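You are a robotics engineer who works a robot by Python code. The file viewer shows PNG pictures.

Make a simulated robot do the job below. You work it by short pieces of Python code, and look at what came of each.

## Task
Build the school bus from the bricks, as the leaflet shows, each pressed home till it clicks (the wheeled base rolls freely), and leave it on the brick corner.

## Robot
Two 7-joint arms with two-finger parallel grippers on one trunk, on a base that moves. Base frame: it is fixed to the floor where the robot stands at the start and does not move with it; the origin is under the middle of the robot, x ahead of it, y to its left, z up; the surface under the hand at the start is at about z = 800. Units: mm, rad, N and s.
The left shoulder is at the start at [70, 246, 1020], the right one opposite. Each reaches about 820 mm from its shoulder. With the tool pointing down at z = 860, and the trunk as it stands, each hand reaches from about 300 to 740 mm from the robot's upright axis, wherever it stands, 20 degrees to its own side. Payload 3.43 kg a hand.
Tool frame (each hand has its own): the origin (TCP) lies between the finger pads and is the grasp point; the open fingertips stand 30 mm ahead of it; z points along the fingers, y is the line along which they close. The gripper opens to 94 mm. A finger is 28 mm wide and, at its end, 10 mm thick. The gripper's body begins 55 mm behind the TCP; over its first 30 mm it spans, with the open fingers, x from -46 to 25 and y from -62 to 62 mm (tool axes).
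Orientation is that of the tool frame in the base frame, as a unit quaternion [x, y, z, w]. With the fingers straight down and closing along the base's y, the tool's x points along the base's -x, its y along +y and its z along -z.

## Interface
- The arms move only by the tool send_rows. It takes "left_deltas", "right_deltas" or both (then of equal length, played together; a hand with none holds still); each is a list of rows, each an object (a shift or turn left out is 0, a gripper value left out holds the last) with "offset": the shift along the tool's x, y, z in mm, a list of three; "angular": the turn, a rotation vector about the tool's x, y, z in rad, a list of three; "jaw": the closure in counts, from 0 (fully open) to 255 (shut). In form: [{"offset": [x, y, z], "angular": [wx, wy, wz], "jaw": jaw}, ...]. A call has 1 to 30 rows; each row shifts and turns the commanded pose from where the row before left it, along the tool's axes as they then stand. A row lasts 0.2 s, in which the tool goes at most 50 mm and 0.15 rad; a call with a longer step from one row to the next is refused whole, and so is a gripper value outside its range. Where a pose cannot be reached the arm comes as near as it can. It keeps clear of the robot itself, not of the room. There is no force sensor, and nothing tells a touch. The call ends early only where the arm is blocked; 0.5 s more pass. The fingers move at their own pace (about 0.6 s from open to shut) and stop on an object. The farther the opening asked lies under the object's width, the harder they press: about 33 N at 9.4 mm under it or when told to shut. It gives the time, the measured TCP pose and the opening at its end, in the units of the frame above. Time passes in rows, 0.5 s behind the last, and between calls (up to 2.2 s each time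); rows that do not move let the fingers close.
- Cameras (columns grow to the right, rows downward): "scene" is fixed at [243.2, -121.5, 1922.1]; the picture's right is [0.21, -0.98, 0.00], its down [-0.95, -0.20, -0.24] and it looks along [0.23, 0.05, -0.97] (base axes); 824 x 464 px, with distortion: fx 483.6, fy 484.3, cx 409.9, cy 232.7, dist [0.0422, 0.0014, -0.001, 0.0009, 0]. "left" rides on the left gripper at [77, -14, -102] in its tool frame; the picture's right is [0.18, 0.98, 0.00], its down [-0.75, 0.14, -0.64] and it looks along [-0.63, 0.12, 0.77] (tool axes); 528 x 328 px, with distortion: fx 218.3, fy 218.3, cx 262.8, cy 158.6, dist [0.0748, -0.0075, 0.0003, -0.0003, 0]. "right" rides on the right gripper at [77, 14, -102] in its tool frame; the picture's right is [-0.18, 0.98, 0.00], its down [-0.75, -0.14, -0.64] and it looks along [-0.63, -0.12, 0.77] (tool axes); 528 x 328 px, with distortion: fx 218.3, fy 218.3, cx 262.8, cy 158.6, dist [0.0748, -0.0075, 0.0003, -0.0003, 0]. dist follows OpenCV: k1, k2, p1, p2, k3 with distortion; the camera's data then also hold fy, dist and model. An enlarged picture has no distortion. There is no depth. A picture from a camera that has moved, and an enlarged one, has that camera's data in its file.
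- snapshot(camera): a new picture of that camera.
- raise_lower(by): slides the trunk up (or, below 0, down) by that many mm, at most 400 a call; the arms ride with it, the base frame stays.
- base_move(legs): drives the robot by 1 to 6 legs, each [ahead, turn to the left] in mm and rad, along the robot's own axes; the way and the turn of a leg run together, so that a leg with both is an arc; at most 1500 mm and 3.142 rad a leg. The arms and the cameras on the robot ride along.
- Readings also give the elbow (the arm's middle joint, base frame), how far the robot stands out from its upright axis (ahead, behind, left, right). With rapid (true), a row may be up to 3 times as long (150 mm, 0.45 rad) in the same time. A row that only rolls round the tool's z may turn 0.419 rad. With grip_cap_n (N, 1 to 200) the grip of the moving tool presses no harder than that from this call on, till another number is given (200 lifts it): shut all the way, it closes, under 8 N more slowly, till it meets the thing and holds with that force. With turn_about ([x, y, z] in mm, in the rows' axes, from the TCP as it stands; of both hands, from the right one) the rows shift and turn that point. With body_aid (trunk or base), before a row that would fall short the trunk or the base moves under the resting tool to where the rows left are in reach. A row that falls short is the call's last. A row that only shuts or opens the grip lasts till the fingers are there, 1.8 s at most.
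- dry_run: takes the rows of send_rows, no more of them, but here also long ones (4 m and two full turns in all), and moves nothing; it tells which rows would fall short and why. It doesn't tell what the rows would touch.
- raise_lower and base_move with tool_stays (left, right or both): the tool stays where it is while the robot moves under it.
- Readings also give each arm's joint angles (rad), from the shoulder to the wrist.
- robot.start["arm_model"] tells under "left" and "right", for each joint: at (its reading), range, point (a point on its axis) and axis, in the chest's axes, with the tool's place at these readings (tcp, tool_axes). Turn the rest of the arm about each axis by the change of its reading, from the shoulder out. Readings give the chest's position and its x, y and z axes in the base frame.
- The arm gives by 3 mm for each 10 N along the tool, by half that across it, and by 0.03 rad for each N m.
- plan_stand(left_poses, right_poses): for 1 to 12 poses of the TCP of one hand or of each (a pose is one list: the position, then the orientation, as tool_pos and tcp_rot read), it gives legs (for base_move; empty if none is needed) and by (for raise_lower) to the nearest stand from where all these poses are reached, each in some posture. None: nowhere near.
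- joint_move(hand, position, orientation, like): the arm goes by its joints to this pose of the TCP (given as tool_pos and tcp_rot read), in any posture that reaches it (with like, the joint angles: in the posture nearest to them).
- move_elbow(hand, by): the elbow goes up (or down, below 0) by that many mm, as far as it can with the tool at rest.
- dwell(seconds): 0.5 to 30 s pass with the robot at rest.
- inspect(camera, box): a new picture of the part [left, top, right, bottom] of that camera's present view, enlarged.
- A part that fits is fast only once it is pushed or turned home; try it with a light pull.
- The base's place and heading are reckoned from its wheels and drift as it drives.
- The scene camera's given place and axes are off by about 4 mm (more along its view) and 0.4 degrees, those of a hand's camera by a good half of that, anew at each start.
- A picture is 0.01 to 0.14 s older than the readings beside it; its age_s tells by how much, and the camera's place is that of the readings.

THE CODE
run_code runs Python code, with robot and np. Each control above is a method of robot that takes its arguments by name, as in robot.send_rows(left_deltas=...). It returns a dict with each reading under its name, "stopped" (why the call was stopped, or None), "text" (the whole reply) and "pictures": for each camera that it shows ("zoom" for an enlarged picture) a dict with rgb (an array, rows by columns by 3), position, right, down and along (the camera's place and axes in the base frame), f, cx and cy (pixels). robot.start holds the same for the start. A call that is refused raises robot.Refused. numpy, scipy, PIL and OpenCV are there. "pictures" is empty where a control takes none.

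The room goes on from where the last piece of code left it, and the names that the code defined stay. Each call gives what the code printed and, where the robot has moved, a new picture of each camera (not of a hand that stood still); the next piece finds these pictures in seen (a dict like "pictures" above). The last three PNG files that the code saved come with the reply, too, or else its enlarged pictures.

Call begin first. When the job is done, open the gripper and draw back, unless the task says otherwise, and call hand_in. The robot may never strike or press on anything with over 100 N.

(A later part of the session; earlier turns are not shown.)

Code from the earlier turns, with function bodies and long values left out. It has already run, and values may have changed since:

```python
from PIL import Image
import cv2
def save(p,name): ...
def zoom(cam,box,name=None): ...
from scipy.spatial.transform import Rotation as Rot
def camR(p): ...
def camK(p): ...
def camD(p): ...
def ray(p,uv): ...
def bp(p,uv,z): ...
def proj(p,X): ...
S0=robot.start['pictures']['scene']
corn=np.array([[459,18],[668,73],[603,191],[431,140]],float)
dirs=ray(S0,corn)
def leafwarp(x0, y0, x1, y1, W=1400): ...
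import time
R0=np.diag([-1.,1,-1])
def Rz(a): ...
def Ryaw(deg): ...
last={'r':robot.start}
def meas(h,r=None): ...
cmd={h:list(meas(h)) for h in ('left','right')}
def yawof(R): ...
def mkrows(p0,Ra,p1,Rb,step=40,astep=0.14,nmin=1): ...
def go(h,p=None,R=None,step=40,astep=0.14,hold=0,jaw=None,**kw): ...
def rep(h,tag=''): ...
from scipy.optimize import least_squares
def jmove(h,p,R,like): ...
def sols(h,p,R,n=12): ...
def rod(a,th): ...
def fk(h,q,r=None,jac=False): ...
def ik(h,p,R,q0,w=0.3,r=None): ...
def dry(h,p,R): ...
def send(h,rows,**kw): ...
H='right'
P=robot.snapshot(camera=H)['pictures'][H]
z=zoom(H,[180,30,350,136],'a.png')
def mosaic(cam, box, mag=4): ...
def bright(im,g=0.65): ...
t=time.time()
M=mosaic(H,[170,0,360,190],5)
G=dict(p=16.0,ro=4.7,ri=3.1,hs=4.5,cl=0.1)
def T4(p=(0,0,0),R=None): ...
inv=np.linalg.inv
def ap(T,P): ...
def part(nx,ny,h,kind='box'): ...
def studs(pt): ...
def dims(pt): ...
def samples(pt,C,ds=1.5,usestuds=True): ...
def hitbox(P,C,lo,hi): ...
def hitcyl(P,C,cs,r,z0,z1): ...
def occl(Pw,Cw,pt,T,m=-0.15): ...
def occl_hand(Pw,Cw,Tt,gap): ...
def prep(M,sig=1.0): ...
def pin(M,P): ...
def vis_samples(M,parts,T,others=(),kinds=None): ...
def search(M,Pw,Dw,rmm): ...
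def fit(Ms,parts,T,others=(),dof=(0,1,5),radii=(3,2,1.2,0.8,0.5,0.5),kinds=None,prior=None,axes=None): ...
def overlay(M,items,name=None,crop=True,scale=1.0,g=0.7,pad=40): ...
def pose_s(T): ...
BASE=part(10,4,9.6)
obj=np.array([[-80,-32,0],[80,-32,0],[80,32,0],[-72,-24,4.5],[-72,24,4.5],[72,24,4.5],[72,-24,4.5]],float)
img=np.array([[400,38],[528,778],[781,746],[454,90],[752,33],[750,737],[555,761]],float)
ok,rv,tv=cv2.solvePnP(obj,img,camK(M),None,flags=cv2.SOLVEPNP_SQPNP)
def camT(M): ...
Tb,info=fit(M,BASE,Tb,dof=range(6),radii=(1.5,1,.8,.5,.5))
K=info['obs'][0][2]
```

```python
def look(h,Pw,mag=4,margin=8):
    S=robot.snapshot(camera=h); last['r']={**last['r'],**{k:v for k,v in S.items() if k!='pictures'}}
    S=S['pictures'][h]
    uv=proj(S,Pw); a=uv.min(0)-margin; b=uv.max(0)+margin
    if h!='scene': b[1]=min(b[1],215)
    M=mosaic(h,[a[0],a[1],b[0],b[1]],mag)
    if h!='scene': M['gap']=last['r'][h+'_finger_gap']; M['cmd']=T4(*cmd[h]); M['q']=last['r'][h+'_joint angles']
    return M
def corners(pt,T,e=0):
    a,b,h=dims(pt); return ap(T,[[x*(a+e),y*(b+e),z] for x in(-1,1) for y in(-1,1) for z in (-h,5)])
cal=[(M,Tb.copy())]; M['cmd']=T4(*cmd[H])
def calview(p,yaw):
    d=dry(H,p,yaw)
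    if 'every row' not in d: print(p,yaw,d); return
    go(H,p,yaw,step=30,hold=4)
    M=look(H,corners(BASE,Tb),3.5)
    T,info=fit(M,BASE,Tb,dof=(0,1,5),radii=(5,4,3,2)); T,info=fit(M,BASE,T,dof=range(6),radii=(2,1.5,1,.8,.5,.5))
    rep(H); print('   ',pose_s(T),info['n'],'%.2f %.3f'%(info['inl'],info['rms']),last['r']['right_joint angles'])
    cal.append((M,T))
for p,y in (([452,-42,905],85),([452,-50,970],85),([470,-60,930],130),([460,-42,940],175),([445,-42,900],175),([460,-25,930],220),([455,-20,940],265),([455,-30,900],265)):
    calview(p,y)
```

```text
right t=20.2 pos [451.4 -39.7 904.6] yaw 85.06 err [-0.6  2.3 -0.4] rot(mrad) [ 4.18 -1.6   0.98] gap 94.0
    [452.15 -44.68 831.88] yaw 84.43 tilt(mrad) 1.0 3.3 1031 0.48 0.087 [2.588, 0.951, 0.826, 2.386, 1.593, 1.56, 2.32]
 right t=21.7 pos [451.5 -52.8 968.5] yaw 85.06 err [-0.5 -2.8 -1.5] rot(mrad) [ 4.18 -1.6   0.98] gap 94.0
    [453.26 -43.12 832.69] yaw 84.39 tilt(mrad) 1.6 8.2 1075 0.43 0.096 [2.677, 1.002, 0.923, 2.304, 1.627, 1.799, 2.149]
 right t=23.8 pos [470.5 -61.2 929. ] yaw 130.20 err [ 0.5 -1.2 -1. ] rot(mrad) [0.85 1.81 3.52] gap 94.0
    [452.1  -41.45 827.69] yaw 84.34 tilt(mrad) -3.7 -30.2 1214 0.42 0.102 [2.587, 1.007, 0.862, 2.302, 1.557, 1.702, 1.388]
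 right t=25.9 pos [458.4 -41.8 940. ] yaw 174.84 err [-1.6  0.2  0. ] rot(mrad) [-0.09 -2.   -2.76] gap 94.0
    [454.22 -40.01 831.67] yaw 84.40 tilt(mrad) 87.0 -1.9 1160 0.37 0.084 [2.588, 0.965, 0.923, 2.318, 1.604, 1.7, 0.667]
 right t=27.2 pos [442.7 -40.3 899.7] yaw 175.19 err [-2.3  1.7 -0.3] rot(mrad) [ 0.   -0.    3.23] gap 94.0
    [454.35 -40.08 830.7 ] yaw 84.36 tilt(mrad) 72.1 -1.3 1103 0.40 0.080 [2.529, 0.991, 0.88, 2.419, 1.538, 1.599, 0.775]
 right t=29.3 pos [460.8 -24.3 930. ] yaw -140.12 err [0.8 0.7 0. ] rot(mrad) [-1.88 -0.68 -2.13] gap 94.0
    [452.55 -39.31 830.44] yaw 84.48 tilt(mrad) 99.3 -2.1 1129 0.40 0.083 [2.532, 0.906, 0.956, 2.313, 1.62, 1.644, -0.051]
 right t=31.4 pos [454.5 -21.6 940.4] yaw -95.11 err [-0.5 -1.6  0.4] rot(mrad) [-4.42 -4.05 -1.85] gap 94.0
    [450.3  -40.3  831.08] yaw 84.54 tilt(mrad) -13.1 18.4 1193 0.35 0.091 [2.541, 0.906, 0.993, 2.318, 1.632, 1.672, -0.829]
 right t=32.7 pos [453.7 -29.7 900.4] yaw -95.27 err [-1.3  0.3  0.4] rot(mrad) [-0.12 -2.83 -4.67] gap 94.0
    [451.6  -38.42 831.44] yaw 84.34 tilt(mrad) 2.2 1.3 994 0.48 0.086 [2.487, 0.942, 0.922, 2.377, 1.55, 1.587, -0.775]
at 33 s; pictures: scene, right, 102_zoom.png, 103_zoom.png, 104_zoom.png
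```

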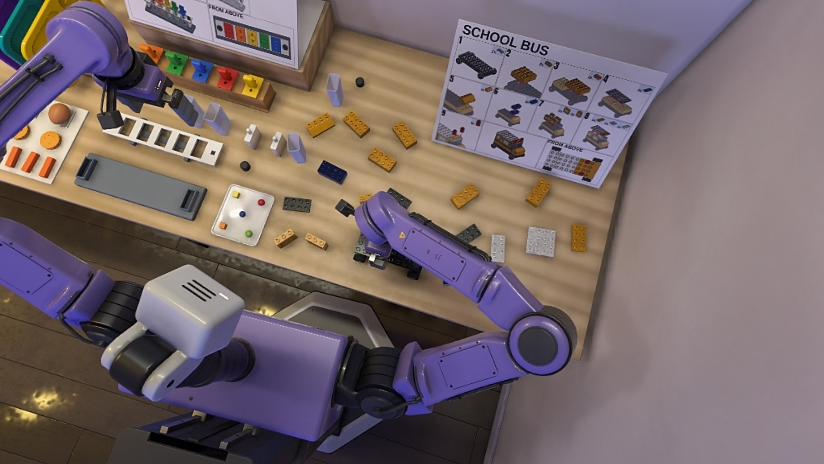

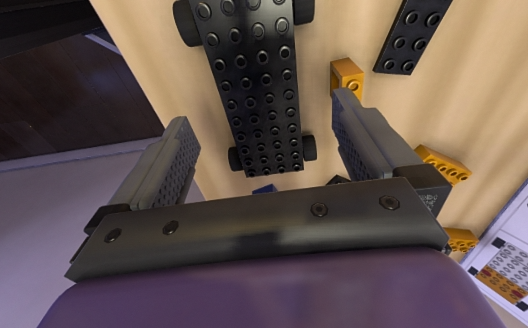

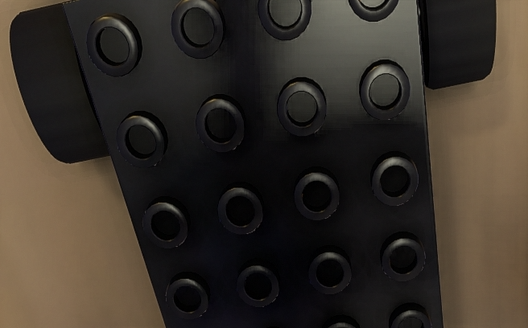

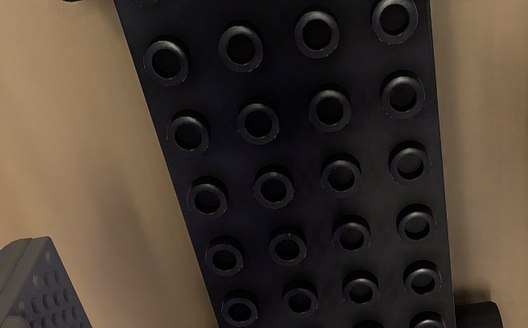

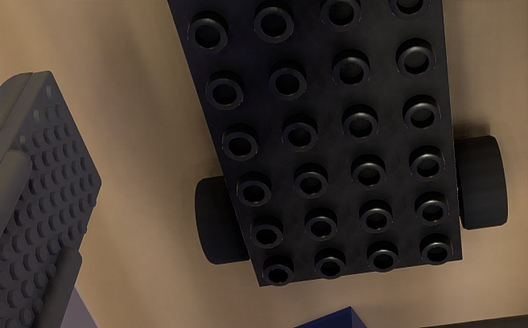

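```python
def prep(M,sig=1.0):
    if 'grad' not in M:
        im=np.log(M['rgb'].astype(np.float32)+14)*60
        im=cv2.GaussianBlur(im,(0,0),sig)
        M['grad']=(cv2.Sobel(im,cv2.CV_32F,1,0,ksize=3)/8,cv2.Sobel(im,cv2.CV_32F,0,1,ksize=3)/8)
        v=M.get('valid',np.ones(im.shape[:2],bool)).astype(np.uint8); v[[0,-1]]=0; v[:,[0,-1]]=0
        M['vd']=cv2.distanceTransform(v,cv2.DIST_L2,3)
def coarse(M,parts,T,others=(),rxy=5,dxy=0.4,yaws=(0,),zs=(0,),nmax=500):
    prep(M)
    if isinstance(parts,dict): parts=[(parts,np.eye(4))]
    P,D,K=vis_samples(M,parts,T,others)
    if len(P)>nmax: s=np.random.default_rng(0).choice(len(P),nmax,replace=False);P,D=P[s],D[s]
    g=np.arange(-rxy,rxy+1e-6,dxy);dx,dy=[a.ravel() for a in np.meshgrid(g,g)];best=(-1,None)
    for yw in yaws:
      for dz in zs:
        Tn=T.copy();Tn[:3,:3]=Rz(np.radians(yw))@T[:3,:3];Tn[2,3]+=dz
        Pw=ap(Tn,P);uv,_=pin(M,Pw);t=pin(M,Pw+.2*D@Tn[:3,:3].T)[0]-uv;t/=np.linalg.norm(t,axis=1,keepdims=True)+1e-9
        X=pin(M,(Pw[None]+np.c_[dx,dy,0*dx][:,None]).reshape(-1,3))[0].reshape(len(dx),-1,2).astype(np.float32)
        gx=cv2.remap(M['grad'][0],X[...,0],X[...,1],cv2.INTER_LINEAR);gy=cv2.remap(M['grad'][1],X[...,0],X[...,1],cv2.INTER_LINEAR)
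        gn=np.linalg.norm(-gx*t[None,:,1,None]+gy*t[None,:,0,None],axis=2);gt=np.linalg.norm(gx*t[None,:,0,None]+gy*t[None,:,1,None],axis=2)
        e=np.maximum(gn-gt,0);sc=(e/(e+4)).mean(1);i=sc.argmax()
        if sc[i]>best[0]: Tn[:2,3]+=[dx[i],dy[i]];best=(sc[i],Tn)
    return best[1],best[0]
def blank(): Image.new('RGB',(8,8)).save('n.png')
Tb0=T4([452,-41,831],84.35)
for i,(M,T) in enumerate(cal):
    M.pop('grad',None)
    T,sc=coarse(M,BASE,Tb0,zs=(-2,-1,0,1,2))
    T,info=fit(M,BASE,T,dof=(0,1,2,5),radii=(.8,.6,.5)); T,info=fit(M,BASE,T,dof=range(6),radii=(.6,.5,.5,.4,.4))
    print(i,'%.2f'%sc,pose_s(T),info['n'],'%.2f %.3f'%(info['inl'],info['rms'])); cal[i]=(M,T)
overlay(cal[4][0],[(BASE,cal[4][1])],'a.png',scale=1.5,g=0.5);
```

```text
0 0.75 [452.22 -42.46 831.18] yaw 84.34 tilt(mrad) -0.9 -2.8 1168 0.88 0.067
1 0.73 [452.26 -42.97 831.89] yaw 84.45 tilt(mrad) -3.5 1.5 1045 0.88 0.067
2 0.74 [453.42 -41.19 832.53] yaw 84.40 tilt(mrad) -0.2 5.2 1087 0.86 0.070
3 0.68 [452.95 -41.64 831.47] yaw 84.32 tilt(mrad) -1.8 -3.2 1207 0.77 0.069
4 0.64 [452.6  -39.71 831.36] yaw 84.34 tilt(mrad) -4.3 -3.3 1158 0.79 0.066
5 0.64 [452.96 -39.44 830.6 ] yaw 84.31 tilt(mrad) -5.8 -3.2 1099 0.83 0.065
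6 0.66 [451.36 -39.24 831.25] yaw 84.44 tilt(mrad) -5.8 -1.4 1131 0.83 0.064
7 0.68 [450.53 -38.37 830.3 ] yaw 84.47 tilt(mrad) 4.8 0.9 1179 0.83 0.066
8 0.67 [451.45 -40.26 831.75] yaw 84.36 tilt(mrad) 3.0 4.9 992 0.89 0.066
at 33 s; pictures: a.png
```

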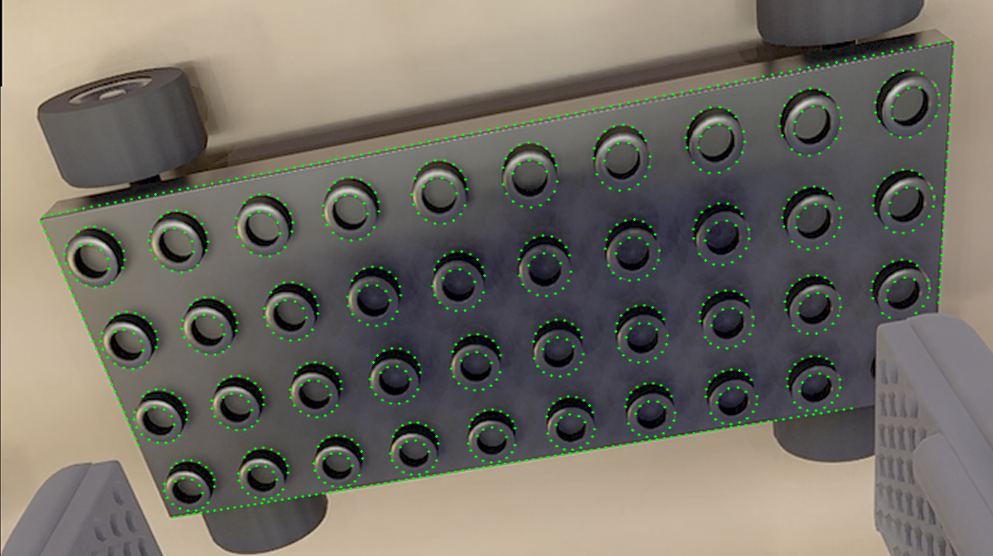

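```python
def v6(T): return np.r_[T[:3,3],1000*cv2.Rodrigues(T[:3,:3])[0].ravel()]
def T6(v): return T4(v[:3],cv2.Rodrigues(np.array(v[3:6])/1000.)[0])
for M,T in cal: print(v6(inv(T4(*M['tcp']))@camT(M)))
Xn=inv(T4(*cal[0][0]['tcp']))@camT(cal[0][0])
def handeye(key,scale=False,views=None):
    views=views or cal
    def tool(M): return T4(*M['tcp']) if key=='tcp' else (M['cmd'] if key=='cmd' else camT(M)@inv(Xn))
    def res(x,pr=True):
        X=Xn@T6(x[:6]);B=T4(x[6:9],x[9]);out=[]
        for M,T in views:
            CB=inv(camT(M))@T; CB[:3,3]*=(1+x[10]*scale)
            Tt=B@inv(CB)@inv(X)  # tool pose from vision
            Tm=tool(M); out.append(np.r_[Tt[:3,3]-Tm[:3,3],1000*cv2.Rodrigues(Tt[:3,:3]@Tm[:3,:3].T)[0].ravel()])
        out=np.array(out)
        return np.r_[(out/[.6,.6,.6,3,3,3]).ravel(),x[:3]/2,x[3:6]/4,x[10]*1e-3] if pr else out
    s=least_squares(res,np.r_[np.zeros(6),452,-41,831,84.4,0]); print(key,s.x[:10],'scale %.4f'%s.x[10]); o=res(s.x,False); print(o,o.std(0)); return s.x
for k in ('tcp','cmd'): x=handeye(k)
x=handeye('tcp',True); blank()
```

```text
[  77.03   15.58 -100.93 -504.42 -611.52 1676.36]
[  78.43   14.73 -102.56 -500.61 -607.27 1674.22]
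[  75.15   12.81 -104.14 -503.33 -607.8  1675.76]
[  77.08   15.24 -102.63 -508.75 -608.99 1676.33]
[  77.33   15.72 -102.65 -505.44 -610.39 1676.67]
[  77.12   14.88 -100.4  -505.51 -608.73 1676.49]
[  75.36   15.65 -102.22 -507.38 -610.11 1675.71]
[  78.     15.03 -101.85 -503.72 -606.88 1676.27]
[  75.     15.17 -103.35 -508.81 -607.53 1676.06]
tcp [  0.36   1.24   0.82   0.24   2.44   3.08 451.17 -40.19 830.25  84.26] scale 0.0000
[[-0.68  0.94 -1.04 -3.51 -2.63 -0.71]
 [-0.07 -0.84 -0.54 -3.89 -0.44  0.3 ]
 [ 0.59  0.09  0.49  1.66 -2.53 -0.01]
 [-0.46  0.8   0.39 -2.23  2.76  1.07]
 [ 0.92 -0.21  0.4  -0.45  3.89 -0.52]
 [ 0.41  0.1  -1.09 -1.17  4.58  0.83]
 [ 0.25 -1.05  0.13 -0.02  7.55 -1.08]
 [-0.19  0.99  0.46  4.09 -3.64 -1.39]
 [-0.77 -0.81  0.8   4.27 -4.28  0.99]] [0.55 0.75 0.66 2.82 3.98 0.86]
cmd [ -0.05   1.59   0.81  -1.14   2.77   4.09 451.56 -40.08 830.67  84.21] scale 0.0000
[[ 0.73  2.14  0.65 -3.74 -4.59  2.95]
 [-0.74  1.27 -0.85 -1.29 -2.53  1.14]
 [ 0.01 -2.89 -0.93  4.26 -4.62  0.82]
 [ 0.29 -0.84 -0.52 -2.14  3.12  4.44]
 [-0.01 -0.38  0.49 -0.06  0.31 -3.43]
 [-1.22  1.45 -1.3  -0.67  3.01  3.92]
 [ 1.97 -0.38  0.21 -0.45  6.09 -3.35]
 [ 0.17 -0.23  0.95  1.24 -7.21 -3.39]
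 [-1.21 -0.13  1.29  5.73 -6.61 -3.84]] [0.94 1.4  0.87 2.84 4.49 3.25]
tcp [  0.33   0.88   0.53   0.25   2.44   3.08 451.16 -40.17 829.16  84.26] scale 0.0054
[[-0.56  0.87 -0.98 -3.5  -2.63 -0.71]
 [-0.1  -0.77 -0.67 -3.88 -0.44  0.3 ]
 [ 0.56  0.09  0.71  1.67 -2.53 -0.01]
 [-0.43  0.73  0.4  -2.22  2.77  1.07]
 [ 0.89 -0.23  0.47 -0.45  3.9  -0.52]
 [ 0.3   0.1  -1.25 -1.17  4.59  0.83]
 [ 0.27 -1.01  0.14 -0.03  7.55 -1.08]
 [-0.17  1.05  0.53  4.08 -3.65 -1.39]
 [-0.75 -0.81  0.65  4.26 -4.28  0.99]] [0.51 0.72 0.71 2.81 3.99 0.86]
at 33 s; pictures: n.png
```

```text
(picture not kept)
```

```python
x=handeye('cam')
S=robot.snapshot(camera=H); print(S.keys(),S['text'],S['pictures'][H]['position'])
for i in range(5):
    r=robot.dwell(seconds=0.5); last['r']=r; S=robot.snapshot(camera=H)['pictures'][H]
    print(r['time_s'],r['right_tool_pos'],r['right_tcp_rot'],S['position'],r['right_joint angles'],r['chest position'],fk(H,r['right_joint angles'])[0])
for i in range(4):
    r=go(H); S=robot.snapshot(camera=H)['pictures'][H]
    print(r['time_s'],r['right_tool_pos'],r['right_tcp_rot'],r['pictures'][H]['position'],S['position'],r['right_joint angles'],r['chest position'],fk(H,r['right_joint angles'])[0])
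blank()
```

```text
cam [  0.9    0.88   0.29  -0.94   0.99   2.28 451.51 -40.73 831.78  84.31] scale 0.0000
[[ 0.15  0.82  0.23 -4.22 -0.74  0.6 ]
 [ 0.24  0.91 -0.52  0.3   1.41 -1.32]
 [-1.22 -1.45 -1.22  3.66 -2.22 -0.35]
 [ 0.14  0.89 -0.09 -2.68 -0.29  1.05]
 [ 0.61  0.04 -0.02 -1.03  3.05  0.59]
 [ 0.16 -0.36  0.82 -0.73  4.55  1.22]
 [ 1.1  -0.05  0.05  1.61  6.22 -1.15]
 [-0.25 -1.21  1.09  1.9  -3.   -1.63]
 [-0.92  0.41 -0.34  6.06 -1.6   0.24]] [0.68 0.83 0.65 2.99 3.01 1.01]
dict_keys(['stopped', 'text', 'taken', 'pictures']) taken [ 475.4   43.6 1003.8]
33.2 [453.8, -29.7, 900.6] [0.739, 0.674, 0.0, 0.002] [ 475.3   43.7 1003.9] [2.487, 0.942, 0.922, 2.377, 1.55, 1.587, -0.775] [115.8, 151.4, 1019.6] [451.67 -29.13 902.24]
33.7 [453.8, -29.6, 900.6] [0.739, 0.674, 0.0, 0.002] [ 475.3   43.8 1003.9] [2.487, 0.942, 0.922, 2.377, 1.55, 1.587, -0.775] [115.8, 151.5, 1019.6] [451.67 -29.03 902.24]
34.2 [453.7, -29.6, 900.6] [0.739, 0.674, 0.0, 0.002] [ 475.3   43.8 1003.9] [2.487, 0.942, 0.922, 2.377, 1.55, 1.587, -0.775] [115.8, 151.5, 1019.6] [451.67 -29.03 902.24]
34.8 [453.7, -29.6, 900.6] [0.739, 0.674, 0.0, 0.002] [ 475.3   43.8 1003.9] [2.487, 0.942, 0.922, 2.377, 1.55, 1.587, -0.775] [115.8, 151.5, 1019.6] [451.67 -29.03 902.24]
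35.3 [453.7, -29.6, 900.6] [0.739, 0.674, 0.0, 0.002] [ 475.3   43.8 1003.9] [2.487, 0.942, 0.922, 2.377, 1.55, 1.587, -0.775] [115.8, 151.5, 1019.6] [451.67 -29.03 902.24]
Traceback (most recent call last):
  File "code23", line 8, in <module>
    print(r['time_s'],r['right_tool_pos'],r['right_tcp_rot'],r['pictures'][H]['position'],S['position'],r['right_joint angles'],r['chest position'],fk(H,r['right_joint angles'])[0])
                                                             ~~~~~~~~~~~~~^^^
KeyError: 'right'
at 36 s; pictures: scene
```

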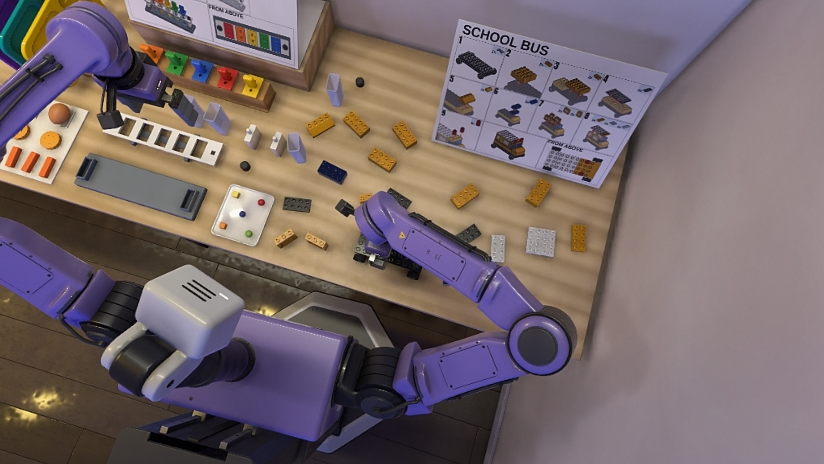

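```python
X={'right':Xn@T6([0.36,1.24,0.82,0.24,2.44,3.08])}
print(v6(X['right']))
def setcam(M,Tt,h='right'):
    C=Tt@X[h]; M['position']=C[:3,3].copy(); M['right'],M['down'],M['along']=C[:3,0].copy(),C[:3,1].copy(),C[:3,2].copy(); M['tcp']=(Tt[:3,3].copy(),Tt[:3,:3].copy()); return M
def look(h,Pw,mag=4,margin=8,Tt=None):
    Tt=T4(*cmd[h]) if Tt is None else Tt
    S=setcam({k:v for k,v in robot.start['pictures'][h].items() if k!='rgb'},Tt,h)
    uv=proj(S,Pw); a=uv.min(0)-margin; b=uv.max(0)+margin; b[1]=min(b[1],210)
    M=mosaic(h,[a[0],a[1],b[0],b[1]],mag); M['rawcam']=camT(M); M['rawtcp']=T4(*meas(h)); setcam(M,Tt,h)
    M['gap']=last['r'][h+'_finger_gap']; M['cmd']=T4(*cmd[h]); M['q']=last['r'][h+'_joint angles']
    return M
def locate(M,parts,T0,others=(),rxy=4,zs=(-1.5,0,1.5),yaws=(0,),full=True):
    T,sc=coarse(M,parts,T0,others,rxy=rxy,zs=zs,yaws=yaws)
    T,info=fit(M,parts,T,others,dof=(0,1,2,5),radii=(.8,.6,.5))
    if full: T,info=fit(M,parts,T,others,dof=range(6),radii=(.6,.5,.4,.4))
    info['sc']=sc; return T,info
Tb=T4([451.2,-40.2,830.5],84.27)
go(H,[452,-42,900],84.3,hold=3)
def toolvis():
    M=look(H,corners(BASE,Tb),2.2); T,info=locate(M,BASE,Tb); D=Tb@inv(T); Tt=D@M['cmd']
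    return np.r_[ap(Tt,[0,0,60])-ap(T4([452,-42,900],Ryaw(84.3)),[0,0,60]),1000*cv2.Rodrigues(D[:3,:3])[0].ravel()],info['inl']
p0=np.array([452,-42,900.])
for d in ([0,0,0],[.4,0,0],[.8,0,0],[1.2,0,0],[2,0,0],[1.6,0,0],[1.2,0,0],[.6,0,0],[0,0,0],[0,.5,0],[0,1,0],[0,2,0],[0,1.5,0],[0,1,0],[0,0,0],[0,0,-2],[0,0,-4],[0,0,-8],[0,0,0]):
    go(H,p0+d,hold=2); v,inl=toolvis(); print(d,v,'%.2f'%inl,meas(H)[0]-p0)
blank()
```

```text
[  75.51   15.66 -101.1  -507.4  -609.04 1678.49]
STOPPED ['right_tool_pos: [452.6, -39.4, 900.8]', 'right_tcp_rot: [-0.269, 0.963, 0.002, 0.004]', 'right_finger_gap: 94.0', 'right_joint angles: [2.496, 0.99, 0.904, 2.389, 1.524, 1.606, -3.011]', 'right_elbow: [293.2, -331.9, 1151.3]', 'right hand out of reach, approached as far as the arm can: row 17 (row 17: joint 7 at its end (1 is at the shoulder); short by 1.0 mm and 0.105 rad)', "right joints allow a turn about the tool's z of: [5.934, 0.0]"]
Traceback (most recent call last):
  File "code24", line 18, in <module>
    go(H,[452,-42,900],84.3,hold=3)
    ~~^^^^^^^^^^^^^^^^^^^^^^^^^^^^^
  File "code8", line 36, in go
    return send(h,rows,**kw)
  File "code16", line 15, in send
    print('STOPPED',[l for l in r['text'].split('\n') if 'stopped' in l or 'reach' in l or l.startswith(h)]); cmd[h]=list(meas(h)); raise RuntimeError('short')
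                                                                                                                                    ^^^^^^^^^^^^^^^^^^^^^^^^^^^
RuntimeError: short
at 39 s; pictures: scene, right
```

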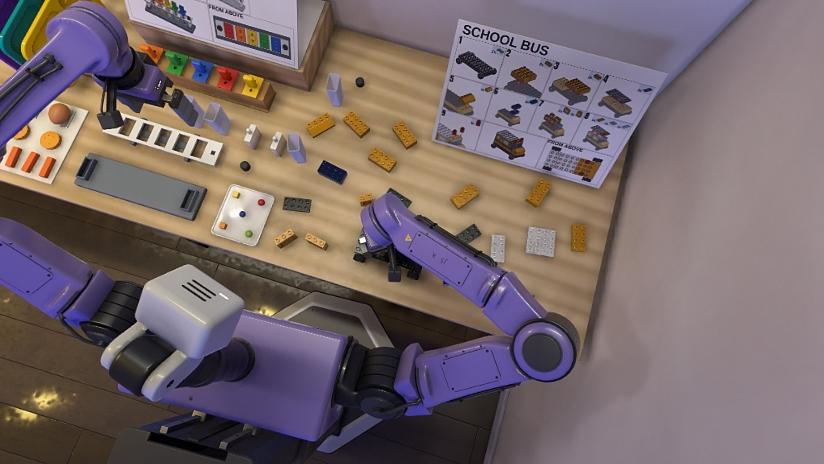

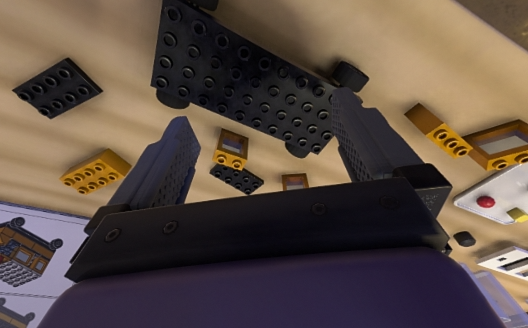

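```python
YAW={'right':391.,'left':0.}
def unw(h,R):
    y=yawof(R); return y+360*np.round((YAW[h]-y)/360)
def pathrows(h,p,yaw,tilt=None,step=40,astep=0.14,start=None):
    p0,Ra=start or cmd[h]; y0=unw(h,Ra); yaw=y0 if yaw is None else yaw
    t0=cv2.Rodrigues(Ra@Ryaw(y0).T)[0].ravel(); t1=t0 if tilt is None else np.array(tilt,float)
    n=max(1,int(np.ceil(np.linalg.norm(p-p0)/step-1e-9)),int(np.ceil((abs(np.radians(yaw-y0))+np.linalg.norm(t1-t0))/astep-1e-9)))
    rows=[];R=Ra
    for i in range(1,n+1):
        Rn=cv2.Rodrigues(t0+(t1-t0)*i/n)[0]@Ryaw(y0+(yaw-y0)*i/n)
        rows.append({'offset':(R.T@(p-p0)/n).tolist(),'angular':Rot.from_matrix(R.T@Rn).as_rotvec().tolist()}); R=Rn
    return rows,yaw
def dry(h,p,yaw=None,tilt=None):
    rows,_=pathrows(h,np.array(p,float),yaw,tilt,45,0.15)
    if len(rows)>30: rows,_=pathrows(h,np.array(p,float),yaw,tilt,90,0.3)
    return robot.dry_run(**{h+'_deltas':rows})['text']
def go(h,p=None,yaw=None,tilt=None,step=35,astep=0.14,hold=0,jaw=None,check=True,**kw):
    p=cmd[h][0].copy() if p is None else np.array(p,float)
    rows,y=pathrows(h,p,yaw,tilt,step,astep)
    if check and (np.linalg.norm(p-cmd[h][0])>15 or abs(y-YAW[h])>5):
        d=dry(h,p,yaw,tilt)
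        if 'every row' not in d: raise RuntimeError(d)
    rows+=[{'offset':[0,0,0]} for _ in range(hold)]
    if jaw is not None: rows[0]['jaw']=int(jaw)
    try: r=send(h,rows,**kw)
    finally: YAW[h]=y; YAW[h]=unw(h,cmd[h][1])
    return r
go(H,[452,-42,915],84.3,tilt=[0,0,0]); 
r=jmove(H,[452,-42,900],84.3,last['r']['right_joint angles']); rep(H); print(r['right_joint angles'])
def toolvis():
    M=look(H,corners(BASE,Tb),2.2); T,info=locate(M,BASE,Tb); D=Tb@inv(T); Tt=D@M['cmd']
    return np.r_[ap(Tt,[0,0,60])-ap(T4([452,-42,900],Ryaw(84.3)),[0,0,60]),1000*cv2.Rodrigues(D[:3,:3])[0].ravel()],info['inl']
p0=np.array([452,-42,900.])
for d in ([0,0,0],[.4,0,0],[.8,0,0],[1.2,0,0],[2,0,0],[1.6,0,0],[1.2,0,0],[.6,0,0],[0,0,0],[0,.5,0],[0,1,0],[0,2,0],[0,1.5,0],[0,1,0],[0,0,0],[0,0,-2],[0,0,-4],[0,0,-8],[0,0,0]):
    go(H,p0+d,hold=2); v,inl=toolvis(); print(d,v,'%.2f'%inl,meas(H)[0]-p0)
blank()
```

```text
right t=49.0 pos [452.4 -40.9 899.8] yaw 84.25 err [ 0.4  1.1 -0.2] rot(mrad) [-4.02  4.45 -0.93] gap 94.0
[2.443, 1.004, 0.951, 2.384, 1.487, 1.653, 2.339]
[0, 0, 0] [ 0.07  0.19 -0.37 -9.66  2.41 -1.96] 0.77 [ 0.4  1.  -0.3]
[0.4, 0, 0] [ 1.06  0.37 -0.55 -8.4   4.97 -1.4 ] 0.76 [ 1.4  1.2 -0.5]
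[0.8, 0, 0] [ 1.18  0.38 -0.48 -9.14  3.81 -1.44] 0.76 [ 1.5  1.3 -0.5]
[1.2, 0, 0] [ 1.56 -0.64 -1.61 -8.31  3.11 -1.74] 0.75 [ 0.9  0.2 -0.9]
[2, 0, 0] [ 1.69 -0.42 -0.66 -8.73  3.34 -1.8 ] 0.75 [ 1.6  0.3 -0.9]
[1.6, 0, 0] [ 1.65 -0.48 -0.6  -8.01  4.04 -1.58] 0.74 [ 1.6  0.3 -0.9]
[1.2, 0, 0] [  1.47   0.6   -0.73 -10.24   1.54  -2.16] 0.76 [ 1.9  0.9 -0.4]
[0.6, 0, 0] [ 1.49  0.51 -0.77 -9.3   1.15 -2.07] 0.76 [ 1.9  0.9 -0.4]
[0, 0, 0] [  1.48   0.55  -0.71 -10.67   0.84  -2.45] 0.76 [ 1.9  0.9 -0.4]
[0, 0.5, 0] [ 0.39  1.34 -0.76 -9.58  1.51 -2.2 ] 0.78 [ 1.2  1.5 -0.8]
[0, 1, 0] [  0.4    1.32  -0.82 -10.09   1.86  -2.27] 0.78 [ 1.2  1.4 -0.8]
[0, 2, 0] [  0.28   2.4   -0.91 -10.62   3.21  -2.35] 0.78 [ 1.   3.7 -1. ]
[0, 1.5, 0] [  0.34   2.38   0.11 -10.55   3.51  -2.54] 0.78 [ 0.2  2.3 -0.3]
[0, 1, 0] [  0.66   1.32  -0.12 -10.03   0.75  -2.55] 0.77 [0.8 2.6 0.3]
[0, 0, 0] [ 0.1   0.15 -0.19 -9.02  1.57 -2.07] 0.77 [ 1.2  1.7 -0.6]
[0, 0, -2] [ 0.57  0.44 -2.52 -9.99  2.35 -1.92] 0.75 [ 0.5  0.5 -2.2]
[0, 0, -4] [ -0.31   1.16  -4.43 -10.73   1.56  -2.21] 0.79 [ 0.6  1.5 -4.7]
[0, 0, -8] [  0.09   1.1   -7.71 -10.62   0.14  -2.58] 0.83 [ 0.7  1.3 -7.5]
[0, 0, 0] [-0.53  1.11 -0.21 -9.01  3.04 -1.65] 0.76 [-0.2 -0.2  0.3]
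at 62 s; pictures: scene, right, n.png
```

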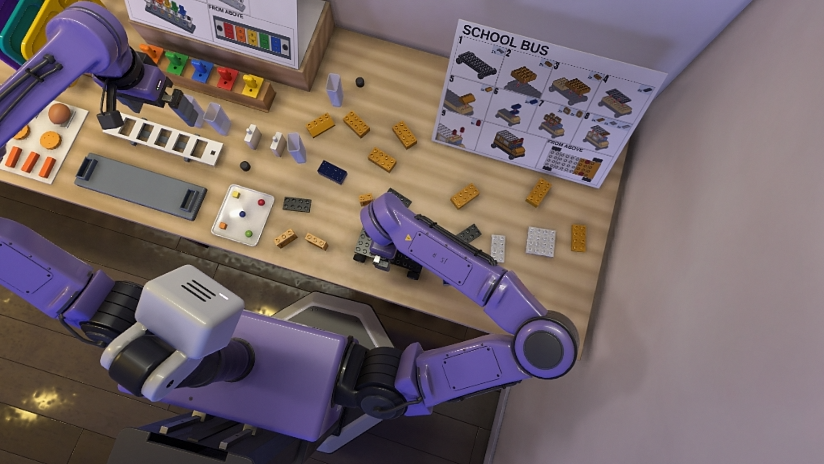

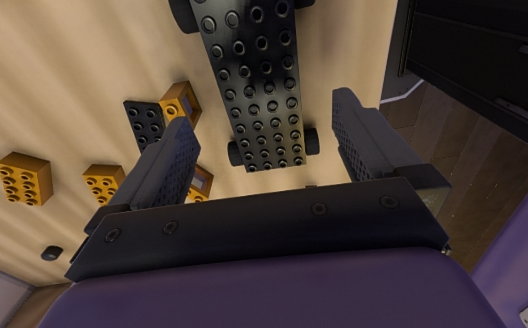

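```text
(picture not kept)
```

```python
go(H,[452,-60,960]); go(H,[300,-380,960],84.3,hold=2); print(last['r']['right_elbow'],last['r']['stands out'])
SM=mosaic('scene',[265,105,600,340],3)
PT=dict(Y=part(4,2,19.2),K=part(4,2,6.4),W44=part(4,4,6.4),w2=part(2,1,38.4),w3=part(3,1,38.4),S=part(4,2,19.2,'slope'),r=part(1,1,19.2,'round'))
pix={'S':(320,125,'S'),'Y1':(356,124,'Y'),'Y2':(404,134,'Y'),'Y3':(382,158,'Y'),'Y4':(465,195,'Y'),'Y5':(539,191,'Y'),'B1':(332,171,'Y'),'B2':(457,277,'Y'),
'K1':(397,200,'K'),'K2':(467,236,'K'),'K3':(520,301,'K'),'K4':(297,204,'K'),'W24':(498,248,'K'),'YP':(578,237,'K'),'W44':(541,241,'W44'),
'w2a':(366,197,'w2'),'w2b':(401,219,'w2'),'w3a':(316,239,'w3'),'w3b':(285,237,'w3'),'r1':(548.5,322,'r'),'r2':(565,324,'r')}
ZT=799.
Tsb,sc=coarse(SM,BASE,T4(bp(S0,(392,250),830)[0],84.3),rxy=6,dxy=.5,yaws=(-2,-1,0,1,2)); Tsb,info=fit(SM,BASE,Tsb,dof=(0,1,2,5),radii=(1,.8,.6,.6)); print('base',pose_s(Tsb),sc)
SP={}
for k,(u,v,t) in pix.items():
    pt=PT[t]; T=T4(bp(S0,(u,v),ZT+pt['h'])[0],0); best=(0,None)
    for yw in (np.arange(0,360 if t=='S' else (90 if t=='W44' else 180),4) if t!='r' else [0]):
        Tn,sc=coarse(SM,pt,T4(T[:3,3],float(yw)),rxy=4.2,dxy=.7,nmax=200)
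        if sc>best[0]: best=(sc,Tn)
    T,info=fit(SM,pt,best[1],dof=(0,1,5) if t!='r' else (0,1),radii=(1.2,.8,.6,.6)); SP[k]=T; print(k,'%.2f %.2f'%(best[0],info['inl']),pose_s(T))
overlay(SM,[(PT[pix[k][2]],SP[k]) for k in SP]+[(BASE,Tsb)],'a.png',scale=1.4,g=0.9);
```

```text
[-11.1, -319.3, 1018.3] [492.0, 272.0, 520.0, 626.0]
base [457.75 -32.13 835.55] yaw 83.97 tilt(mrad) 0.0 0.0 0.7539402023088426
S 0.69 0.31 [733.61 211.25 818.2 ] yaw 134.72 tilt(mrad) 0.0 0.0
Y1 0.68 0.56 [755.31 124.13 818.2 ] yaw 56.32 tilt(mrad) 0.0 0.0
Y2 0.64 0.55 [752.35   0.47 818.2 ] yaw 46.07 tilt(mrad) 0.0 0.0
Y3 0.64 0.58 [676.52  40.3  818.2 ] yaw 68.14 tilt(mrad) 0.0 0.0
Y4 0.58 0.56 [ 626.48 -175.33  818.2 ] yaw 138.03 tilt(mrad) 0.0 0.0
Y5 0.62 0.41 [ 671.91 -346.75  818.2 ] yaw 156.67 tilt(mrad) 0.0 0.0
B1 0.61 0.58 [619.89 152.14 818.2 ] yaw 74.48 tilt(mrad) 0.0 0.0
B2 0.62 0.40 [ 428.23 -192.39  818.2 ] yaw 102.64 tilt(mrad) 0.0 0.0
K1 0.71 0.43 [586.2  -17.64 805.4 ] yaw 67.87 tilt(mrad) 0.0 0.0
K2 0.72 0.45 [ 531.95 -198.25  805.4 ] yaw 135.80 tilt(mrad) 0.0 0.0
K3 0.74 0.48 [ 404.67 -345.08  805.4 ] yaw 100.97 tilt(mrad) 0.0 0.0
K4 0.78 0.48 [524.29 216.69 805.4 ] yaw 95.66 tilt(mrad) 0.0 0.0
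W24 0.55 0.36 [ 517.92 -274.52  805.4 ] yaw 6.88 tilt(mrad) 0.0 0.0
YP 0.60 0.35 [ 580.38 -456.88  805.4 ] yaw 6.27 tilt(mrad) 0.0 0.0
W44 0.52 0.34 [ 554.99 -370.8   805.4 ] yaw 2.38 tilt(mrad) 0.0 0.0
w2a 0.64 0.67 [566.07  53.77 837.4 ] yaw 114.31 tilt(mrad) 0.0 0.0
w2b 0.59 0.44 [530.91 -38.54 837.4 ] yaw 85.63 tilt(mrad) 0.0 0.0
w3a 0.69 0.53 [441.65 143.47 837.4 ] yaw 75.27 tilt(mrad) 0.0 0.0
w3b 0.70 0.50 [434.88 216.32 837.4 ] yaw 136.96 tilt(mrad) 0.0 0.0
r1 0.25 0.19 [ 368.86 -411.16  818.2 ] yaw 0.00 tilt(mrad) 0.0 0.0
r2 0.21 0.12 [ 381.35 -447.66  818.2 ] yaw 0.00 tilt(mrad) 0.0 0.0
at 66 s; pictures: scene, right, a.png
```

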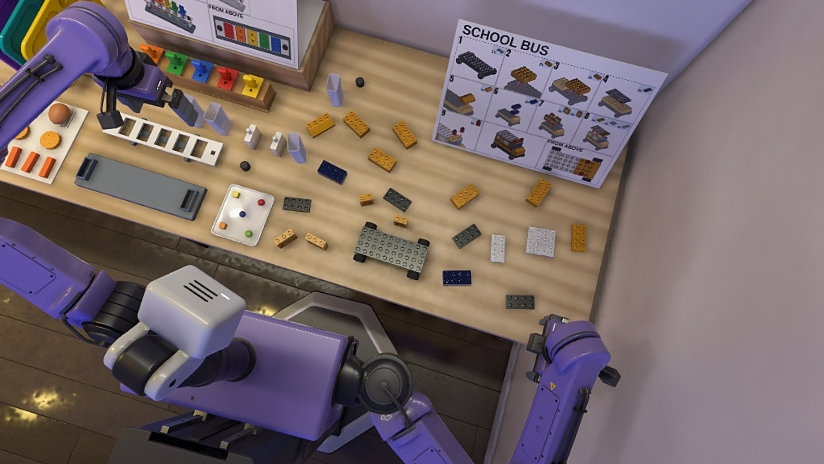

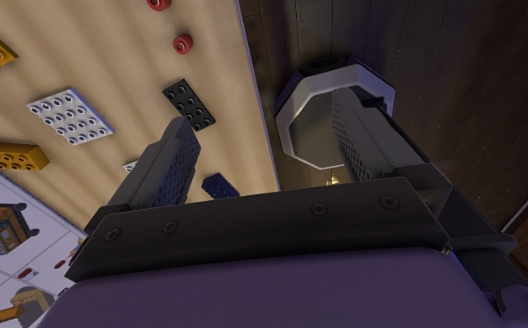

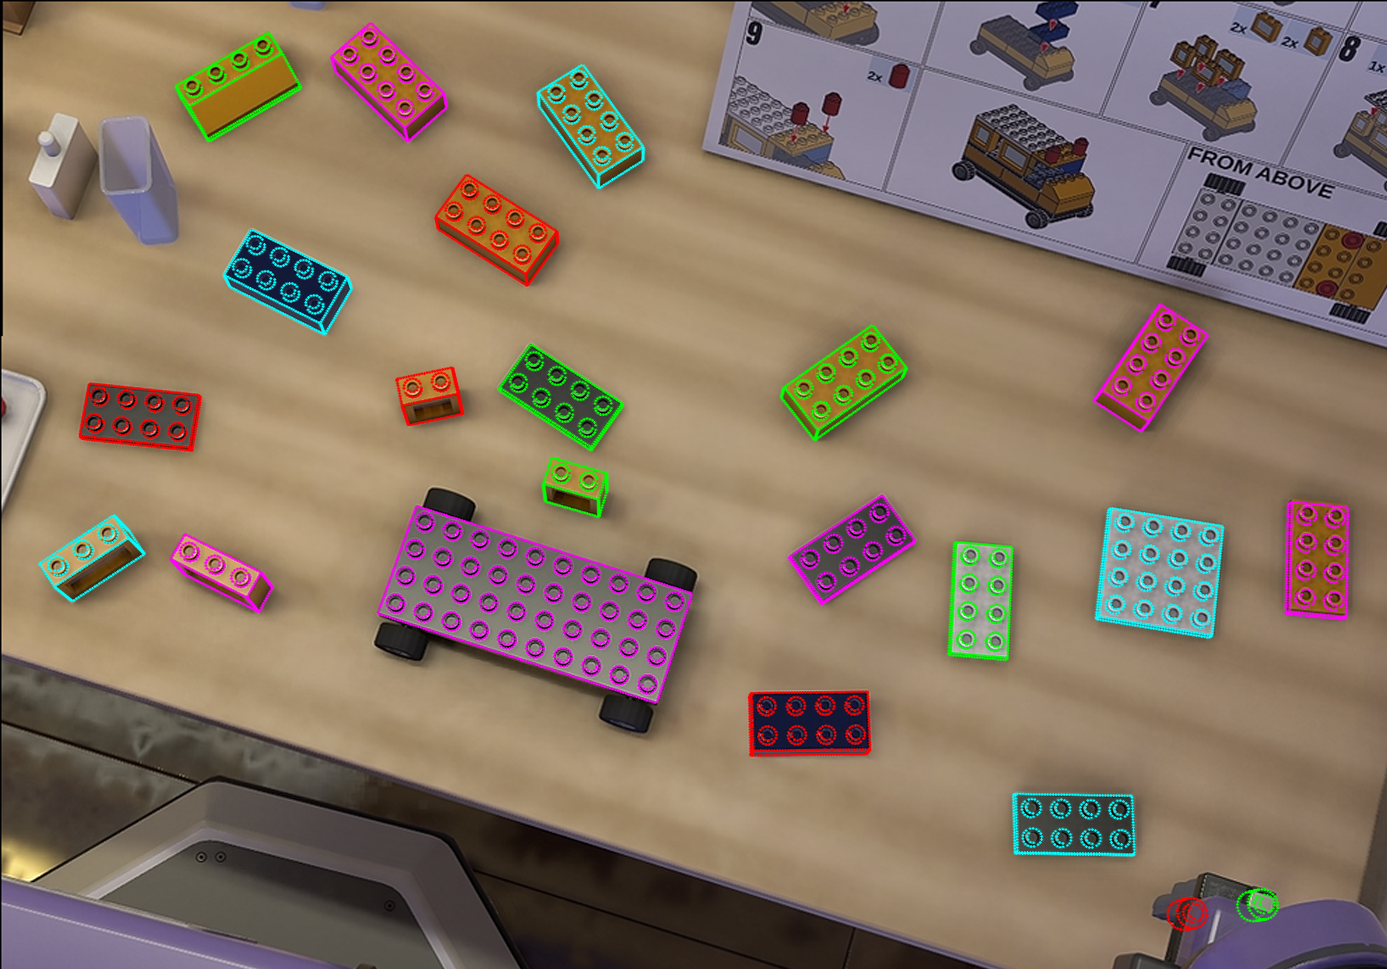

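```python
S2H=T4([451.2,-40.2,0],84.27)@inv(T4([458.3,-32.0,0],83.97))
SP['r1']=T4(bp(S0,(548.5,322),820)[0],0.);SP['r2']=T4(bp(S0,(565,324),820)[0],0.)
PP={k:S2H@T for k,T in SP.items()}; TY={k:PT[v[2]] for k,v in pix.items()}
# leaflet rectangle
o=np.array(S0['position']); bl,br=bp(S0,corn[[3,2]],800); e=(br-bl)/np.linalg.norm(br-bl)
tl=o+dirs[0]*((bl-o)@e/(dirs[0]@e)); tr=o+dirs[1]*((br-o)@e/(dirs[1]@e))
LF=ap(S2H,[bl,br,tr,tl]); print(LF)
def handpts(Tt):
    P=[[x,y,z] for x in(-46,25) for y in(-65,65) for z in(-55,-100)]+[[x,y,z] for x in(50,105) for y in(-15,42) for z in(-85,-130)]
    P+=[[65*np.cos(t),65*np.sin(t),z] for t in np.arange(0,6.28,.52) for z in(-140,-250)]+[[x,y,30] for x in(-14,14) for y in(-58,58)]
    return ap(Tt,P)
def clear(p,yaw):
    P=handpts(T4(p,Ryaw(yaw))); wall=((P[:,1]+511+0.085*P[:,0])).min()
    e1=LF[1]-LF[0];e2=LF[3]-LF[0];a=np.clip((P-LF[0])@e1/(e1@e1),0,1);b=np.clip((P-LF[0])@e2/(e2@e2),0,1)
    return round(wall),round(np.linalg.norm(P-(LF[0]+a[:,None]*e1+b[:,None]*e2),axis=1).min())
def jw(gap): return int(np.clip(round(255*(1-gap/94.)),0,255))
print(clear([300,-380,960],84.3))
print(dry(H,[480,-200,960],84.3))
go(H,[480,-200,960],84.3); print(last['r']['right_joint angles'],last['r']['right_elbow'])
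T=PP['Y4']; yw=yawof(T[:3,:3]@R0); print(yw,clear(T[:3,3]+[0,0,70],yw))
go(H,T[:3,3]+[0,0,70],yw,hold=2,jaw=jw(56)); rep(H); print(last['r']['right_joint angles'],last['r']['right_elbow'])
M=look(H,corners(TY['Y4'],T,6),5)
T,info=locate(M,TY['Y4'],T,rxy=6,zs=(-3,-1.5,0,1.5,3)); print(pose_s(T),info['sc'],info['inl'],info['rms'])
K=info['obs'][0][2]
for k in np.unique(K): print(k,np.median(info['r'][K==k]),np.std(info['r'][K==k]))
PP['Y4']=T
overlay(M,[(TY['Y4'],T)],'a.png',scale=1.5);
```

```text
[[ 750.27  -73.09  800.  ]
 [ 706.68 -506.94  800.  ]
 [ 887.86 -525.14 1028.8 ]
 [ 899.84  -88.12 1065.78]]
(51, 382)
every row is in reach
[1.782, 1.456, 1.784, 2.162, 0.887, 2.45, 1.445] [229.9, -385.1, 1033.2]
138.32977044490534 (284, 92)
 right t=70.5 pos [ 619.  -181.   885.5] yaw 138.42 err [-1.13  1.65 -2.7 ] rot(mrad) [4.45 0.45 1.55] gap 55.9
[1.646, 1.089, 1.651, 1.723, 0.906, 2.114, 0.611] [327.1, -345.5, 1026.7]
[ 619.59 -183.44  819.47] yaw 138.44 tilt(mrad) 5.5 2.4 0.6417275154366892 0.8655256723716381 0.05153141872446336
0 0.010467476033193614 0.07305339742821972
1 0.0011633578670255582 0.05407188500890711
2 0.0166815362644898 0.05614754704295324
3 0.17745162640990625 0.2208878515226034
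4 0.13384852385866552 0.3050835356636522
5 0.07872836968833594 0.06903428425536863
at 70 s; pictures: scene, right, a.png
```

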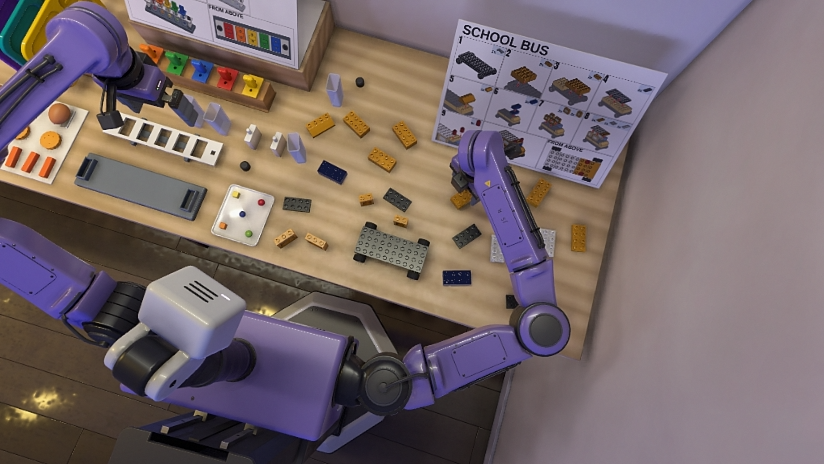

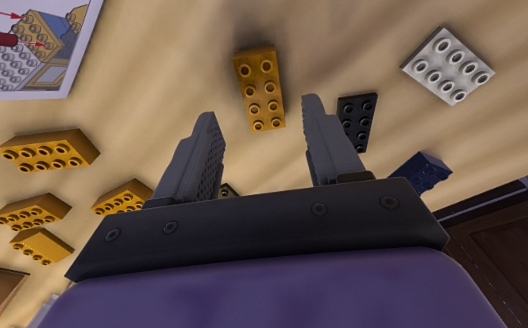

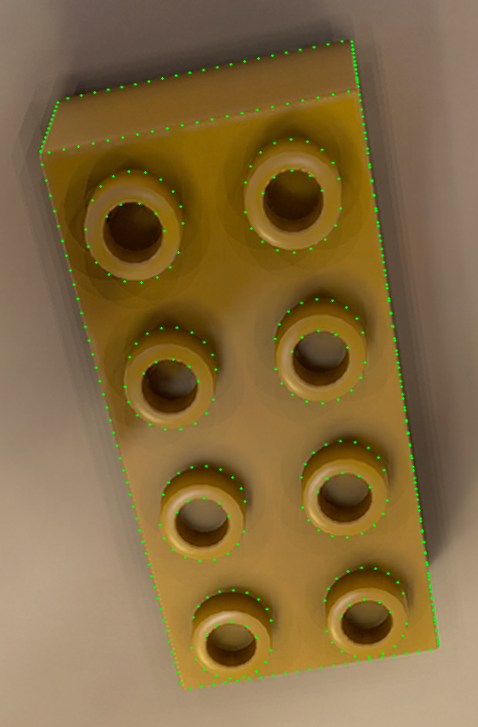

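```python
def tune(M,pt,T,keys,grid):
    for k in keys:
        out=[]
        for v in grid[k]:
            G0=G[k];G[k]=v; Tn,info=fit(M,pt,T,dof=range(6),radii=(.5,.4,.4)); r=info['r']; out.append(np.mean(np.exp(-(r/.12)**2))); G[k]=G0
        G[k]=grid[k][int(np.argmax(out))]; print(k,G[k],np.round(np.array(out)*100,1))
grid=dict(ro=[4.5,4.6,4.7,4.8,4.9],hs=[4,4.2,4.4,4.6,4.8],ri=[2.9,3,3.1,3.2,3.3],cl=[0,.05,.1,.15,.2,.3])
tune(M,TY['Y4'],T,['ro','hs','ri','cl']*2,grid)
G1=dict(G); tune(cal[0][0],BASE,cal[0][1],['ro','hs','ri','cl'],grid); print(G1,G)
G.update(G1)
T,info=locate(M,TY['Y4'],T); print(pose_s(T),info['sc'],info['inl'],info['rms'])
go(H,T[:3,3]+[0,0,36],138.44,hold=2); rep(H)
M=look(H,corners(TY['Y4'],T,6),4)
T,info=locate(M,TY['Y4'],T,rxy=3); print(pose_s(T),info['sc'],info['inl'],info['rms']); print('in tool',v6(inv(M['cmd'])@T)[:3]); PP['Y4']=T
overlay(M,[(TY['Y4'],T)],'a.png',scale=1,pad=150);
```

```text
ro 4.5 [64.8 63.7 60.9 58.5 56.1]
hs 4.8 [60.2 61.7 63.4 65.4 66. ]
ri 3 [63.9 67.1 66.  62.6 59. ]
cl 0.1 [65.1 67.  67.1 66.  62.9 53.2]
ro 4.6 [67.1 67.7 63.7 60.2 57.5]
hs 4.6 [63.8 64.9 66.5 67.8 67.7]
ri 3 [67.3 67.8 63.6 60.7 58.2]
cl 0.1 [63.7 66.5 67.8 67.7 65.2 58.3]
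ro 4.6 [53.  58.8 51.6 40.  33.4]
hs 4.4 [53.4 59.6 61.4 58.8 54.8]
ri 3 [61.3 61.4 59.8 58.3 57. ]
cl 0.1 [58.3 60.4 61.4 61.4 60.4 56. ]
{'p': 16.0, 'ro': 4.6, 'ri': 3, 'hs': 4.6, 'cl': 0.1} {'p': 16.0, 'ro': 4.6, 'ri': 3, 'hs': 4.4, 'cl': 0.1}
[ 619.62 -183.47  819.34] yaw 138.45 tilt(mrad) 4.8 -3.4 0.669202636656769 0.8728606356968215 0.047871403237639894
 right t=71.3 pos [ 620.1 -184.1  852.7] yaw 138.27 err [ 0.48 -0.63 -2.64] rot(mrad) [ 5.61 -2.13 -2.96] gap 55.9
[ 618.35 -181.47  819.18] yaw 138.58 tilt(mrad) 2.4 -4.2 0.6187394732522629 0.855036855036855 0.06129447828048052
in tool [-2.28 -0.65 36.17]
at 71 s; pictures: scene, right, a.png
```

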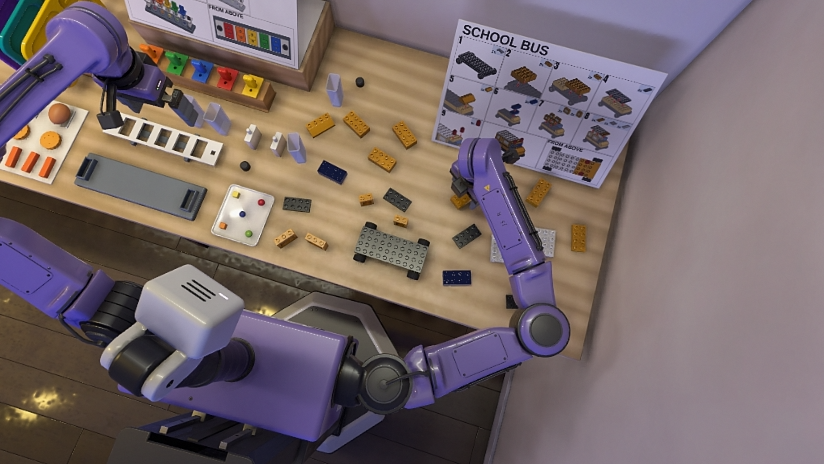

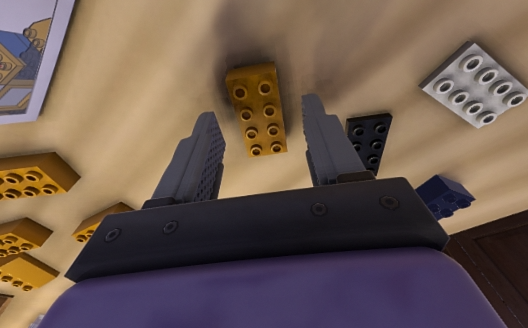

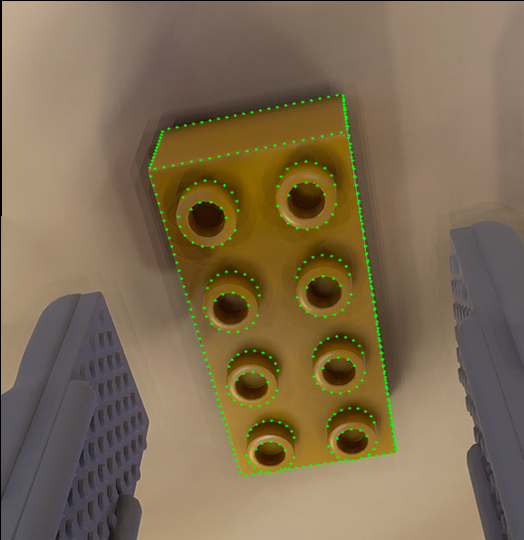

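```python
G.update(ro=4.6,ri=3.0,hs=4.5,cl=0.1)
def jaw(h,j,**kw):
    r=send(h,[{'jaw':int(j)}],**kw); return r[h+'_finger_gap']
go(H,T[:3,3]+[0,0,18.5],138.55,step=10,hold=1)
print(jaw(H,255)); rep(H)
Gp=inv(T4(*cmd[H]))@T
go(H,cmd[H][0]+[0,0,50],step=15,hold=1); rep(H)
T0=T4(*cmd[H])@Gp
M=look(H,corners(TY['Y4'],T0,8),4)
T,info=locate(M,TY['Y4'],T0,rxy=3); print(pose_s(T),info['sc'],info['inl'],info['rms']); Gp=inv(M['cmd'])@T; print('in tool',Gp[:3,3],1000*cv2.Rodrigues(Gp[:3,:3]@R0.T)[0].ravel())
im=overlay(M,[(TY['Y4'],T)],None,scale=1.5,crop=False); 
for s in(-1,1):
    g=last['r']['right_finger_gap']/2*s
    uv=(pin(M,ap(M['cmd'],[[14,g,0],[14,g,30],[-14,g,30],[-14,g,0]]))[0]+.5)*1.5-.5
    cv2.polylines(im,[uv.astype(np.int32)],False,(255,0,0),1)
Image.fromarray(im).save('a.png')
```

```text
30.6
 right t=73.0 pos [ 617.  -182.1  836.5] yaw 138.67 err [-1.35 -0.63 -1.18] rot(mrad) [ 3.74 -1.42  2.15] gap 30.6
 right t=74.3 pos [ 620.1 -181.   887.2] yaw 138.67 err [ 1.75  0.47 -0.48] rot(mrad) [ 3.74 -1.42  2.15] gap 30.6
[ 618.29 -181.11  869.03] yaw 138.93 tilt(mrad) -3.2 -5.9 0.5972305118757775 0.8594771241830066 0.05573054129158436
in tool [-0.28 -0.23 18.64] [ 3.21 -5.89 -6.6 ]
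at 74 s; pictures: scene, right, a.png
```

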